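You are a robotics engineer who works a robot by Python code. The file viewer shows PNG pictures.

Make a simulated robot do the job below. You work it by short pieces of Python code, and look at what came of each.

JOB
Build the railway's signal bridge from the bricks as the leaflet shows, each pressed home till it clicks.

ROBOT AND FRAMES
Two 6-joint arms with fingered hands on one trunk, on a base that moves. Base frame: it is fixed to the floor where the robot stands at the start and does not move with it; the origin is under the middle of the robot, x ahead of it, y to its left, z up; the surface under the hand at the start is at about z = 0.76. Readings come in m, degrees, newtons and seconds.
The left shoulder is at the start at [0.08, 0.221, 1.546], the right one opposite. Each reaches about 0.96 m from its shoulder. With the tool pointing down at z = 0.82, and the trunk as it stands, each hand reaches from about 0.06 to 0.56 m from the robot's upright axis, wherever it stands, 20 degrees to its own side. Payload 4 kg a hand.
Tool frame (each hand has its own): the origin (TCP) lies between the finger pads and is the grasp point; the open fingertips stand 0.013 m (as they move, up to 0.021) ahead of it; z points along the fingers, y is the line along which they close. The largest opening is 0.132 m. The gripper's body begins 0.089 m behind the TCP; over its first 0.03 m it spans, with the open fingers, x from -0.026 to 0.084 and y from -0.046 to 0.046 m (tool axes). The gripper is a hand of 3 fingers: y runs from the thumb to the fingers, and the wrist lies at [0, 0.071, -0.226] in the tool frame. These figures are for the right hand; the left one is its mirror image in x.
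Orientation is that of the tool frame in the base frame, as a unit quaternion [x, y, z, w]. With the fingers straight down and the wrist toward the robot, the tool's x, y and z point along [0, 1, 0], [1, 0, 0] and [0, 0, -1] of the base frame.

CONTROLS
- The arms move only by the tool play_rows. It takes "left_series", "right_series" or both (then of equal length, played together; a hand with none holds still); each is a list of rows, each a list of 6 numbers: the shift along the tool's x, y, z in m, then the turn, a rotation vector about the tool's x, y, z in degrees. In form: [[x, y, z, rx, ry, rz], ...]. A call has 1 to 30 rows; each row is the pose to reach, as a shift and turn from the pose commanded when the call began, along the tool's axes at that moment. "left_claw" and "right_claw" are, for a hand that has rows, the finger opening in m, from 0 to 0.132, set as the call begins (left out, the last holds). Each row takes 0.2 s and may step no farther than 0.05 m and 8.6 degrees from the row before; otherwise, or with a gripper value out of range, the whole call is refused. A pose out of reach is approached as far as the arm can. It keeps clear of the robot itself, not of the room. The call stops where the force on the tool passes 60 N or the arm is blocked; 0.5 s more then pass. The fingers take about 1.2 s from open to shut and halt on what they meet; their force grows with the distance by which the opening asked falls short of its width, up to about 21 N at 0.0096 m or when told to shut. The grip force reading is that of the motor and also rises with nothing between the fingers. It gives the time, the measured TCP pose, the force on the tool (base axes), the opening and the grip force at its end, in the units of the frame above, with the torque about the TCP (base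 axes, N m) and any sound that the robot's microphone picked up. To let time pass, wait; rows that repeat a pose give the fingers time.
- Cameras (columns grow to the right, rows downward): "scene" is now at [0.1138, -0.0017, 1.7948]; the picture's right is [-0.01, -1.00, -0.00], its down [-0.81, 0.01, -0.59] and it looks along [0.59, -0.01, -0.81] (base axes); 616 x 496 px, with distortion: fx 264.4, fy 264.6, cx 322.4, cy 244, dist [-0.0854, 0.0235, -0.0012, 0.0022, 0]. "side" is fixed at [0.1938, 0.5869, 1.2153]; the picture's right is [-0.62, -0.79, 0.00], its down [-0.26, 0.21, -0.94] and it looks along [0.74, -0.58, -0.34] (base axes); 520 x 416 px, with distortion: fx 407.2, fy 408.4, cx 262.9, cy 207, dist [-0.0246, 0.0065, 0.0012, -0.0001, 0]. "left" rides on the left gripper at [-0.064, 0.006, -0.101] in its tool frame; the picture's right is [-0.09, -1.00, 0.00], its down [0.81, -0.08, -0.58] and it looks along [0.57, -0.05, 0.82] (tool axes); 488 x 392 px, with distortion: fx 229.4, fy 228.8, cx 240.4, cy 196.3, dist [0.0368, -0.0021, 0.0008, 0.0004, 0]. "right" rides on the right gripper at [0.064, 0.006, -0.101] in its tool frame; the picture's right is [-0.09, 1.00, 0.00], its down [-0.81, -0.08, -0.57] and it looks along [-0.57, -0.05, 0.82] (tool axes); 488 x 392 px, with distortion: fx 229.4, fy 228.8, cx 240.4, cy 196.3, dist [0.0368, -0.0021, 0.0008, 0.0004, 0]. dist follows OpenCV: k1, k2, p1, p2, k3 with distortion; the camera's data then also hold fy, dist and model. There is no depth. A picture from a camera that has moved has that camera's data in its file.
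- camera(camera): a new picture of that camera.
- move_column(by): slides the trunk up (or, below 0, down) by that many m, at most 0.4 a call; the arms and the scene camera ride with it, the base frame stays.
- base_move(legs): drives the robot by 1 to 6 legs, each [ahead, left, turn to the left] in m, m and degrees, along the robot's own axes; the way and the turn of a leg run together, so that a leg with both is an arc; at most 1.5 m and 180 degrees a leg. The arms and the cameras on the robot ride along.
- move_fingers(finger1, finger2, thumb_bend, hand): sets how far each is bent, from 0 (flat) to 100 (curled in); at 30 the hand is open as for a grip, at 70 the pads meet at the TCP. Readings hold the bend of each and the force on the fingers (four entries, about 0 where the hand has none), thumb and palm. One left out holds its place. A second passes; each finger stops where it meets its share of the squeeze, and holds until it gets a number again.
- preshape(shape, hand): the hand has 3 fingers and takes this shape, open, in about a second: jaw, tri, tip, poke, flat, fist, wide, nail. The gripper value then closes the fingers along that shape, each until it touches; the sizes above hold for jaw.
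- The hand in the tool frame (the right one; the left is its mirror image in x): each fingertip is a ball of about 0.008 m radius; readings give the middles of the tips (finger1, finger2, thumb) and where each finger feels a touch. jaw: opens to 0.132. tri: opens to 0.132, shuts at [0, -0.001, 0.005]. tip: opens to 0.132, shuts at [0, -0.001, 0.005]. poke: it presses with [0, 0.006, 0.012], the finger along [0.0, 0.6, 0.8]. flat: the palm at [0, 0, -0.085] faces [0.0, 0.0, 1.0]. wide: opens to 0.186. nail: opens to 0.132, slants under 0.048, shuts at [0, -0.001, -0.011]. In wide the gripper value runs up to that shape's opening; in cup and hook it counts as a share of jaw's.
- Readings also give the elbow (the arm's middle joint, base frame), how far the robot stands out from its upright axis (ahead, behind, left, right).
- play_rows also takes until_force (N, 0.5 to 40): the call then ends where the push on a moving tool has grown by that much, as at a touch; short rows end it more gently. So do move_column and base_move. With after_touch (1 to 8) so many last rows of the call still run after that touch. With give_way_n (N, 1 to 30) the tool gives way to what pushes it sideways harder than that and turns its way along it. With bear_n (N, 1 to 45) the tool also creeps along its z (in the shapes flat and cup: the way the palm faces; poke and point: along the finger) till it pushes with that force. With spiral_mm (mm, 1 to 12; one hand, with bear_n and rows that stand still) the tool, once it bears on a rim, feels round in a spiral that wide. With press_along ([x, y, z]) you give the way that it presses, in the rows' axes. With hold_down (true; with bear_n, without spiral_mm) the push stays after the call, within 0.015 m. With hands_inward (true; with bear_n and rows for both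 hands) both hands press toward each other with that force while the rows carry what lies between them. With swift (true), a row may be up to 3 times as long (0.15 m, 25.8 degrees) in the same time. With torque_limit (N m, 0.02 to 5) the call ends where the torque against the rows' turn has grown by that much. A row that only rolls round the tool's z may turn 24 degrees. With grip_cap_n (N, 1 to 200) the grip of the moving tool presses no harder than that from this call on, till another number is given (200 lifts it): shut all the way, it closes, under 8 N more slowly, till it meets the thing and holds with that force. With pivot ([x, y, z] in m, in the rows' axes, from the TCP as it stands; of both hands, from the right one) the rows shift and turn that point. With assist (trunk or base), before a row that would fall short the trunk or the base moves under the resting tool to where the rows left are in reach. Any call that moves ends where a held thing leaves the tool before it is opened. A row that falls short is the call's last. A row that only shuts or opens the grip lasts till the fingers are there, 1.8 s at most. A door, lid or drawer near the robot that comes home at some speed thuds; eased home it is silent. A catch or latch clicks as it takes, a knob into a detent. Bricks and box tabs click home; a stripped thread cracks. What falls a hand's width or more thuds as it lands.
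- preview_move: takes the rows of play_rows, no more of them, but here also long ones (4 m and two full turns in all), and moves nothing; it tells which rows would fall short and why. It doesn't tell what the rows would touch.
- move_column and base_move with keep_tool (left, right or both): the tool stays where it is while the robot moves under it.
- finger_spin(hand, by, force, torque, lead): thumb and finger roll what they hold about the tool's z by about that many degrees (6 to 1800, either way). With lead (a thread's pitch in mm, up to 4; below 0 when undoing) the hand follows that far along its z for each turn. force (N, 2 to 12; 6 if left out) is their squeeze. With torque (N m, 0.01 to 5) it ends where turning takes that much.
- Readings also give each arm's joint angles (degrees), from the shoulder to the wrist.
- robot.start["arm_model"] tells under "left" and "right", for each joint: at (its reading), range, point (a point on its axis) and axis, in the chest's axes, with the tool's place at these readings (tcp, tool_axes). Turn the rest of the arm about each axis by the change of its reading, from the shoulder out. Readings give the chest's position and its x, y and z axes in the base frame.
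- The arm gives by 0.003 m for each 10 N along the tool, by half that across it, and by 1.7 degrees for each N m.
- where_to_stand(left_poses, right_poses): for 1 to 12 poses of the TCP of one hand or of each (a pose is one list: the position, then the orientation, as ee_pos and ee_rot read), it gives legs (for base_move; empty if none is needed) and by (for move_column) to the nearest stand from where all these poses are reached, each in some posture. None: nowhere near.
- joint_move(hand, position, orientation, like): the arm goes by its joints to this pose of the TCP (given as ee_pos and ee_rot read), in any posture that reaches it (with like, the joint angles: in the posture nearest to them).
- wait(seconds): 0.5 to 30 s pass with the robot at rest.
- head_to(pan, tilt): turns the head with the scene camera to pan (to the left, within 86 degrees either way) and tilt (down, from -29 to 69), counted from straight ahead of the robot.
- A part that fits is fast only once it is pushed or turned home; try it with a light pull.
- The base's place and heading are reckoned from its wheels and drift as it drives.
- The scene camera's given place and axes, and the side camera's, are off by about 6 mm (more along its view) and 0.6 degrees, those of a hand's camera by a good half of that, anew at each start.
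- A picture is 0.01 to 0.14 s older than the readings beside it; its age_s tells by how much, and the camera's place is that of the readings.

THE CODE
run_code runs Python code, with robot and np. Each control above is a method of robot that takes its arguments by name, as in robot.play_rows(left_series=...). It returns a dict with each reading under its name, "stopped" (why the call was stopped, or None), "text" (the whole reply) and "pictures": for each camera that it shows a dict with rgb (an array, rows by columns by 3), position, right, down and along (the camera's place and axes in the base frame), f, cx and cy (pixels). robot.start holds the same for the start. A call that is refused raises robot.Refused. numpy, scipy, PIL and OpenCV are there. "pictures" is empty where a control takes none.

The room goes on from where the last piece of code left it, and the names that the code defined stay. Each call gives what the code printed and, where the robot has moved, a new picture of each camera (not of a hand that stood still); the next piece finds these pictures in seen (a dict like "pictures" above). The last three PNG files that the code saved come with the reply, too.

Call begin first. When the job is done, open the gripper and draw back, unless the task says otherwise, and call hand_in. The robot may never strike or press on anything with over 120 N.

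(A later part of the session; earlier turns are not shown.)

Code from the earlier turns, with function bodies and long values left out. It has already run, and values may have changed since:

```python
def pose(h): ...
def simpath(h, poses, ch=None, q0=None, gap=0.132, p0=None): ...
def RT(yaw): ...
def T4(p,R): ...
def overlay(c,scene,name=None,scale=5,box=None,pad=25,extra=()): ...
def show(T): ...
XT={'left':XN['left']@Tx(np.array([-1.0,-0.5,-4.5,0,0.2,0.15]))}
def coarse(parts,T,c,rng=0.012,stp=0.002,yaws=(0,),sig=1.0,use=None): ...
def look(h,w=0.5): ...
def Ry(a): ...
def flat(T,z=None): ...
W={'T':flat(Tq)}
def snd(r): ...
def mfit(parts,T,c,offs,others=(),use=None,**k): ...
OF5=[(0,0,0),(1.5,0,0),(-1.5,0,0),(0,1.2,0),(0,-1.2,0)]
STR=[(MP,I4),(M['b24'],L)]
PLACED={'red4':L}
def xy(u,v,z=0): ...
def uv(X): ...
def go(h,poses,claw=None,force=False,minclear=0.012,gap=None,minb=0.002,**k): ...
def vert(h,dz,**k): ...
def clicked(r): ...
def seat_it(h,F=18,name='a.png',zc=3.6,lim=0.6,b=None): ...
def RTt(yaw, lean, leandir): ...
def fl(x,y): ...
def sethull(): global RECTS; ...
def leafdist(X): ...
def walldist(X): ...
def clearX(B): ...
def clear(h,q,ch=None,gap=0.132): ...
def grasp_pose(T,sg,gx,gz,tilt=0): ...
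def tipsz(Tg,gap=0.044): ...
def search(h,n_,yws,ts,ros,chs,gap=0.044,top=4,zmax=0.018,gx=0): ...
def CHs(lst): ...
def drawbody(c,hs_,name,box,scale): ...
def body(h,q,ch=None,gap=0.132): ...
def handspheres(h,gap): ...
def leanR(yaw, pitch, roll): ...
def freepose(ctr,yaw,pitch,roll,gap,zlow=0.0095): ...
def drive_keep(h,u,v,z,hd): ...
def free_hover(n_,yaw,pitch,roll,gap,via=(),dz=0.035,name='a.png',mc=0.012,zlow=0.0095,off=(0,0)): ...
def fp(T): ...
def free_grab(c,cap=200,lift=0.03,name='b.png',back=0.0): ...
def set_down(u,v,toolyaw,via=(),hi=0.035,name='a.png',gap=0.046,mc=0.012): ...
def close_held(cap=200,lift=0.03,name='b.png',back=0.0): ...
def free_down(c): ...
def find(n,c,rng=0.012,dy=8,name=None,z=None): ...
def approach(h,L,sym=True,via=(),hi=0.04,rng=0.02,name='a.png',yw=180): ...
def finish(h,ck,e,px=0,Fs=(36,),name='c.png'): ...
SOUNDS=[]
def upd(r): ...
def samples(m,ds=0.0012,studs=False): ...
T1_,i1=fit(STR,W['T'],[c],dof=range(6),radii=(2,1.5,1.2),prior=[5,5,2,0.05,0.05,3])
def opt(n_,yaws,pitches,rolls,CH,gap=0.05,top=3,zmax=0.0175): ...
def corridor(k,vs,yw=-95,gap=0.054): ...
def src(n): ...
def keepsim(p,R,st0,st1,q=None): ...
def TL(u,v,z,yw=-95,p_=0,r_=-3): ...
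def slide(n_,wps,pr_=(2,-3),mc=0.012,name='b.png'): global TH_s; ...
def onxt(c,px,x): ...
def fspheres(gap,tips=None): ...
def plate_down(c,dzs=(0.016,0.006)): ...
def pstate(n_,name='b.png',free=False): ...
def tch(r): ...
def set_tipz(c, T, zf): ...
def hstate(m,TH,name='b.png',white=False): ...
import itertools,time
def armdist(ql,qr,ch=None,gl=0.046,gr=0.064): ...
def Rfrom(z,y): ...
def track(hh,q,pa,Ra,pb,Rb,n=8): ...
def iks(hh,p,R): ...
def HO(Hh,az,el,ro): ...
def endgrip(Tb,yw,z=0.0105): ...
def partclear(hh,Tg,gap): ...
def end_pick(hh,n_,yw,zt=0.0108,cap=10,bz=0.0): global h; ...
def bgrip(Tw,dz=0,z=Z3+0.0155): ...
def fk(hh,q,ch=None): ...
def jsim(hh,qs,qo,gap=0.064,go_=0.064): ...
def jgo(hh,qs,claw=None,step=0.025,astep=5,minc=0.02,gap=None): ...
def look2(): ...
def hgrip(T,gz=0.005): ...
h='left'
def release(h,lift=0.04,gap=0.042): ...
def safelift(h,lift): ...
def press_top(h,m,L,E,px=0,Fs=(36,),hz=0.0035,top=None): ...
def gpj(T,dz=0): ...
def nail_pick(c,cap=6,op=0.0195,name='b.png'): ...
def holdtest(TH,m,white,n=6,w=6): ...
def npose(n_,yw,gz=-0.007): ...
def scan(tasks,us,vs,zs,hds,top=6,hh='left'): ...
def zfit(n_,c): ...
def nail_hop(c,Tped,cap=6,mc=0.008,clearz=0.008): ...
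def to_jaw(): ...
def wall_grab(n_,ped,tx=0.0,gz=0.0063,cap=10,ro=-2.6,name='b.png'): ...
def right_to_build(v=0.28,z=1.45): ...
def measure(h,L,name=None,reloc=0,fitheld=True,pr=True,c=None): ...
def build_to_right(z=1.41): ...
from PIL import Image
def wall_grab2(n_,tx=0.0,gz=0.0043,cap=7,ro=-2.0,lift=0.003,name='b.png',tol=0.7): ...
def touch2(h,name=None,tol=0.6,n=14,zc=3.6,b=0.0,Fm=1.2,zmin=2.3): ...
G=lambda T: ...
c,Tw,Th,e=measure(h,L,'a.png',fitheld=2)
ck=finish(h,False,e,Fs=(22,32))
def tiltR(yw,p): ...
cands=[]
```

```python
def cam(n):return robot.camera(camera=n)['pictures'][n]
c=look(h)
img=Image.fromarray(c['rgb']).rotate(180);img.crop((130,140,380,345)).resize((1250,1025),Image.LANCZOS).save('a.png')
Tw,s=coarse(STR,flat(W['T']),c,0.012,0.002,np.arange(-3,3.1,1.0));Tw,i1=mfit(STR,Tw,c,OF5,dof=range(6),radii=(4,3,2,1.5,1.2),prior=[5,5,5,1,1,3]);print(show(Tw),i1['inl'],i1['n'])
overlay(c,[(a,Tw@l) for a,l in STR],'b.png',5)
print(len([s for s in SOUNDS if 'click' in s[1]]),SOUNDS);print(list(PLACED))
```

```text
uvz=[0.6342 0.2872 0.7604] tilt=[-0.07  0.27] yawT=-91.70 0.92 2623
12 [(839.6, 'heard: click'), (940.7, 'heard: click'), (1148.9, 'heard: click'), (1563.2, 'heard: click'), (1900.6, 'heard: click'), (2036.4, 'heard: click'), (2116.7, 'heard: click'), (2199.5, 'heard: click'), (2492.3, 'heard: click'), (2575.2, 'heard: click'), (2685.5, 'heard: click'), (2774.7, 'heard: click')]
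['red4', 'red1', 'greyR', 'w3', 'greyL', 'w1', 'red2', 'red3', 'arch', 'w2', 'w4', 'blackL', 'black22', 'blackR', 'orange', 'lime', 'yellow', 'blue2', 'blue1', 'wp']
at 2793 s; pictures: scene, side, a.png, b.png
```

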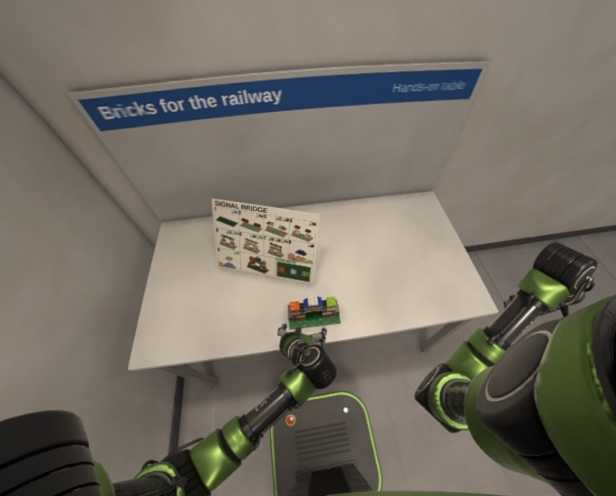

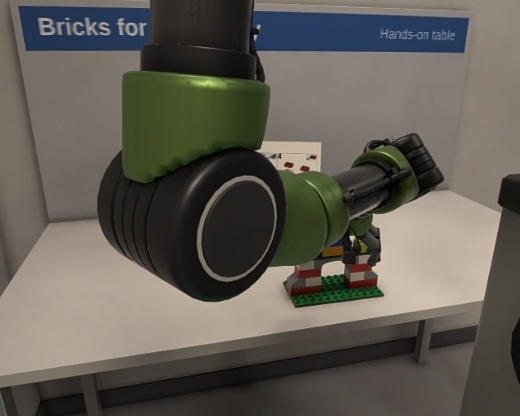

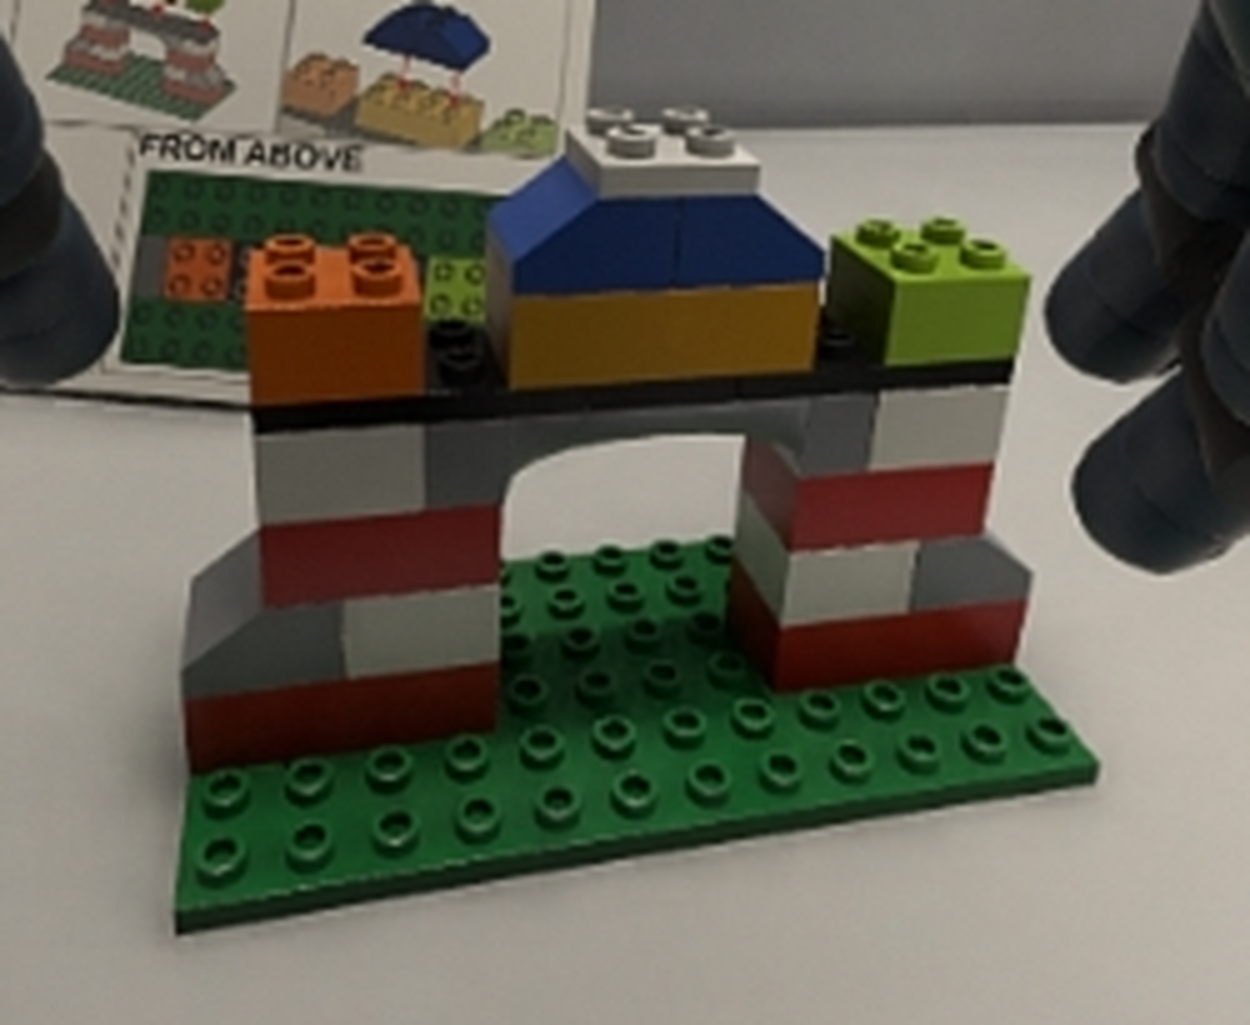

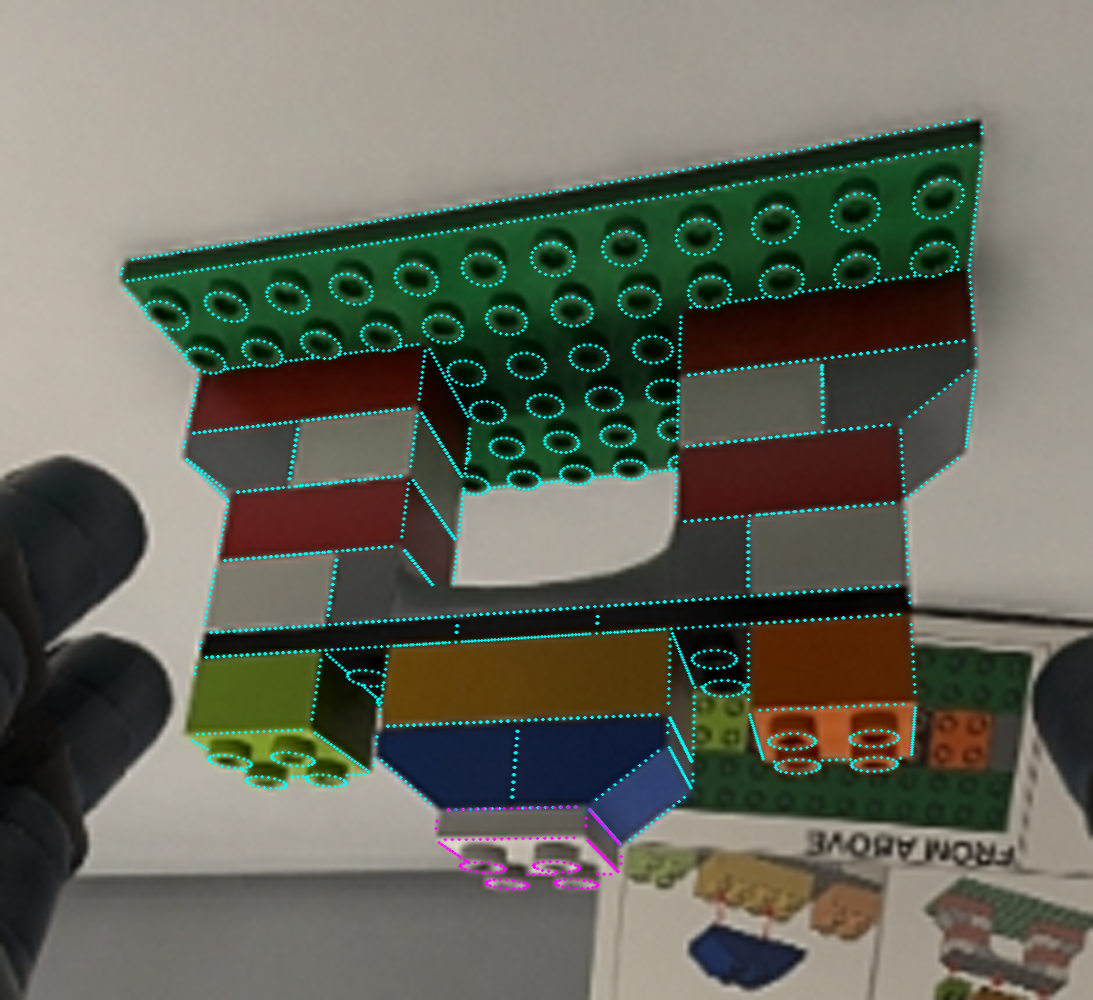

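```python
go(h,[(xy(0.54,0.40,0.96),tiltR(-110,30)),(xy(0.66,0.53,0.93),tiltR(-110,30)),(xy(0.79,0.505,0.86),tiltR(-110,32))],minb=0.03,minclear=0.04)
c=look(h)
img=Image.fromarray(c['rgb']).rotate(180);img.resize((1464,1176),Image.LANCZOS).save('a.png')
```

```text
at 2797 s; pictures: scene, left, side, a.png
```

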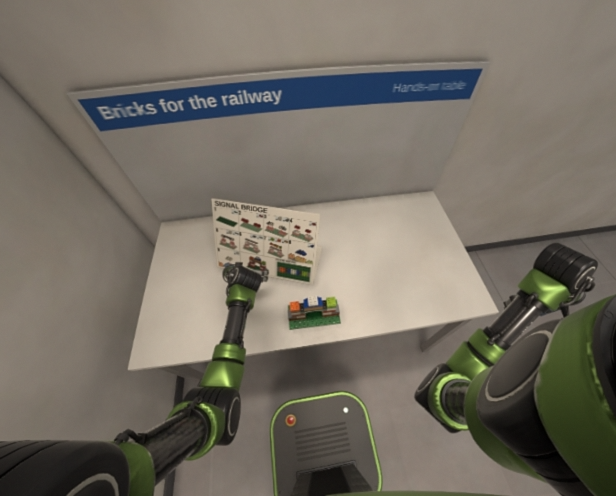

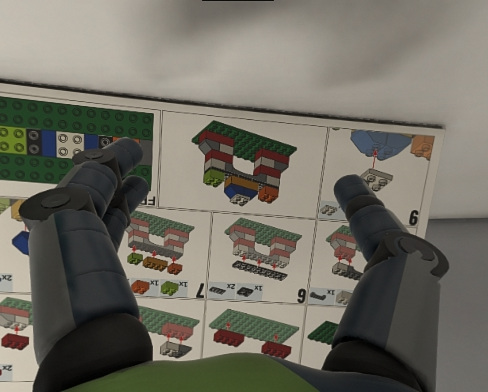

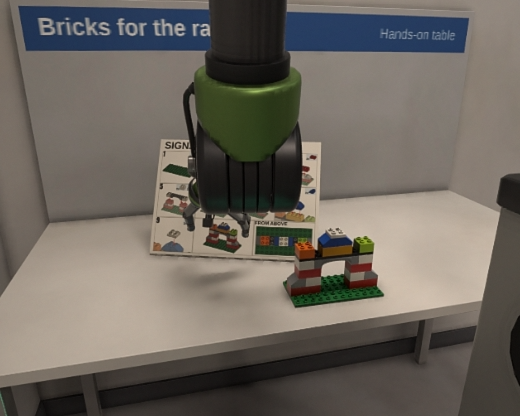

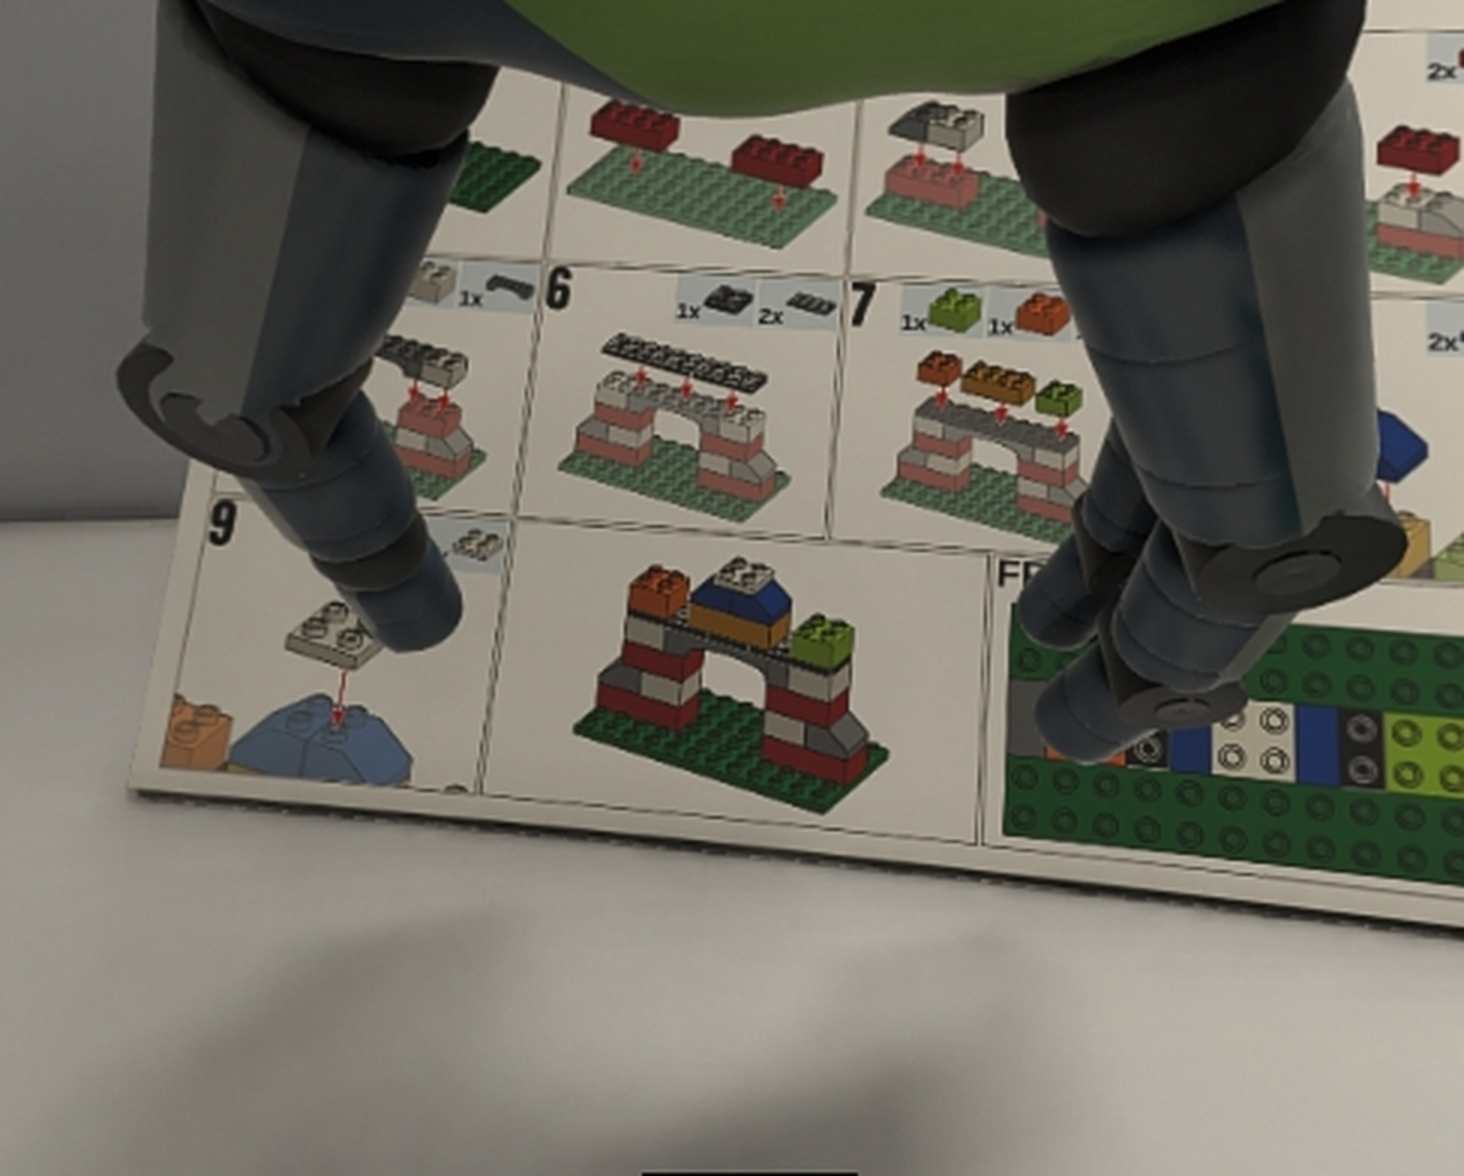

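```python
go(h,[(xy(0.66,0.55,0.93),tiltR(-110,25)),(xy(0.56,0.66,1.02),RT(-115))],claw=0.11,minb=0.03,minclear=0.04)
r=upd(robot.wait(seconds=2))
print(uv(pose('left')[0]),uv(pose('right')[0]),r['left_finger_gap'],r['right_finger_gap'],r['left_finger forces'],snd(r))
c=cam('side');Image.fromarray(c['rgb']).crop((140,125,420,325)).resize((1120,800),Image.LANCZOS).save('a.png')
```

```text
[0.5574 0.6597 1.0224] [ 0.4247 -0.2524  1.0887] 0.1105 0.0698 [0.0, 0.0, 0.0, 0.0, 0.1, 0.0] []
at 2802 s; pictures: scene, left, side, a.png
```

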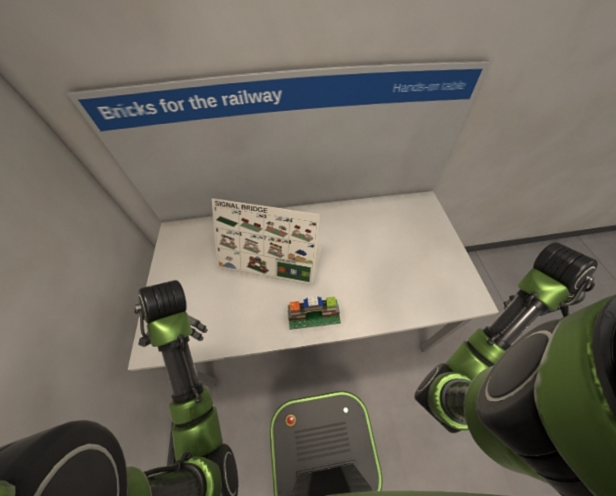

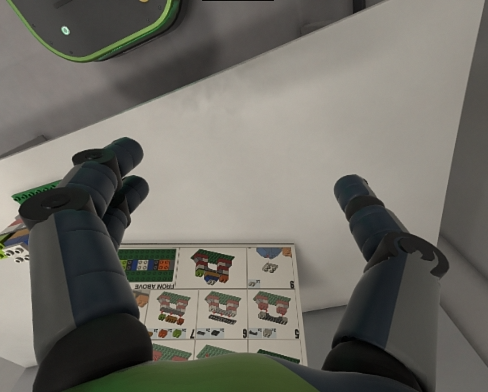

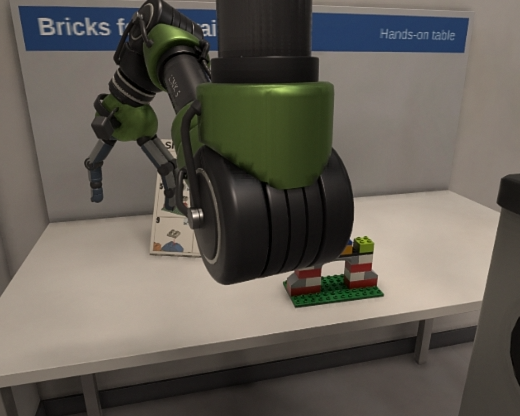

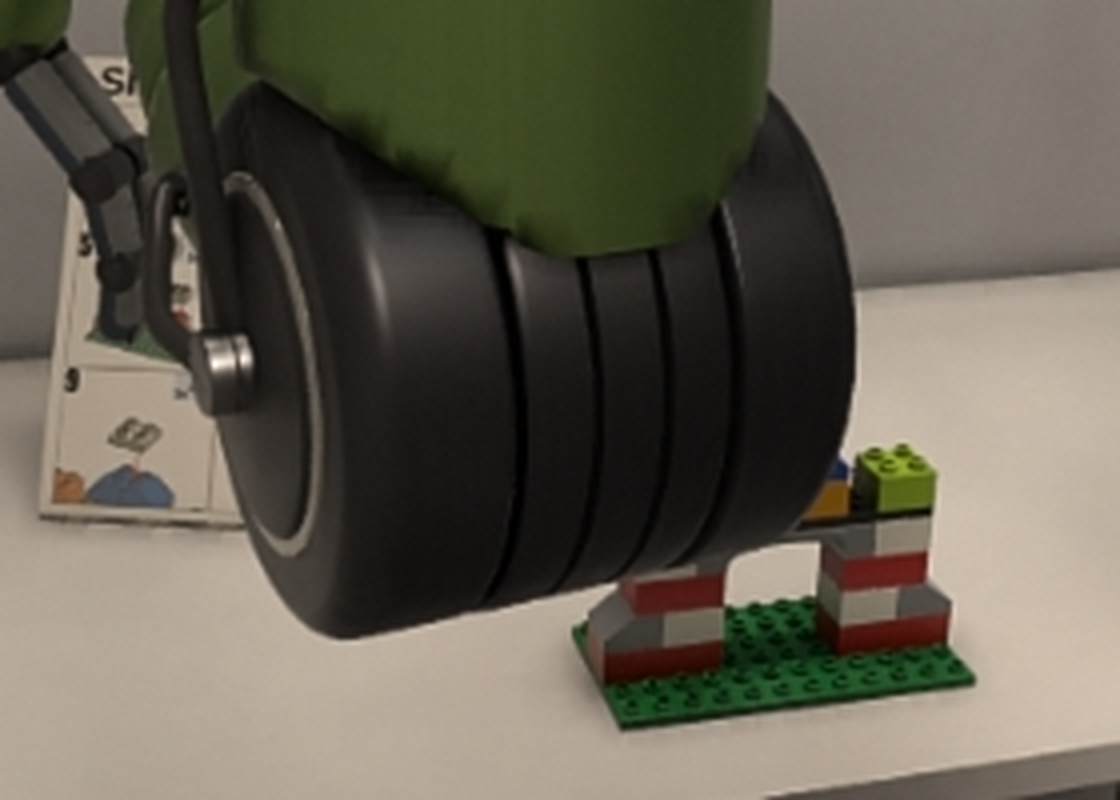

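Request:
hand_in()

```text
Handed in.
```

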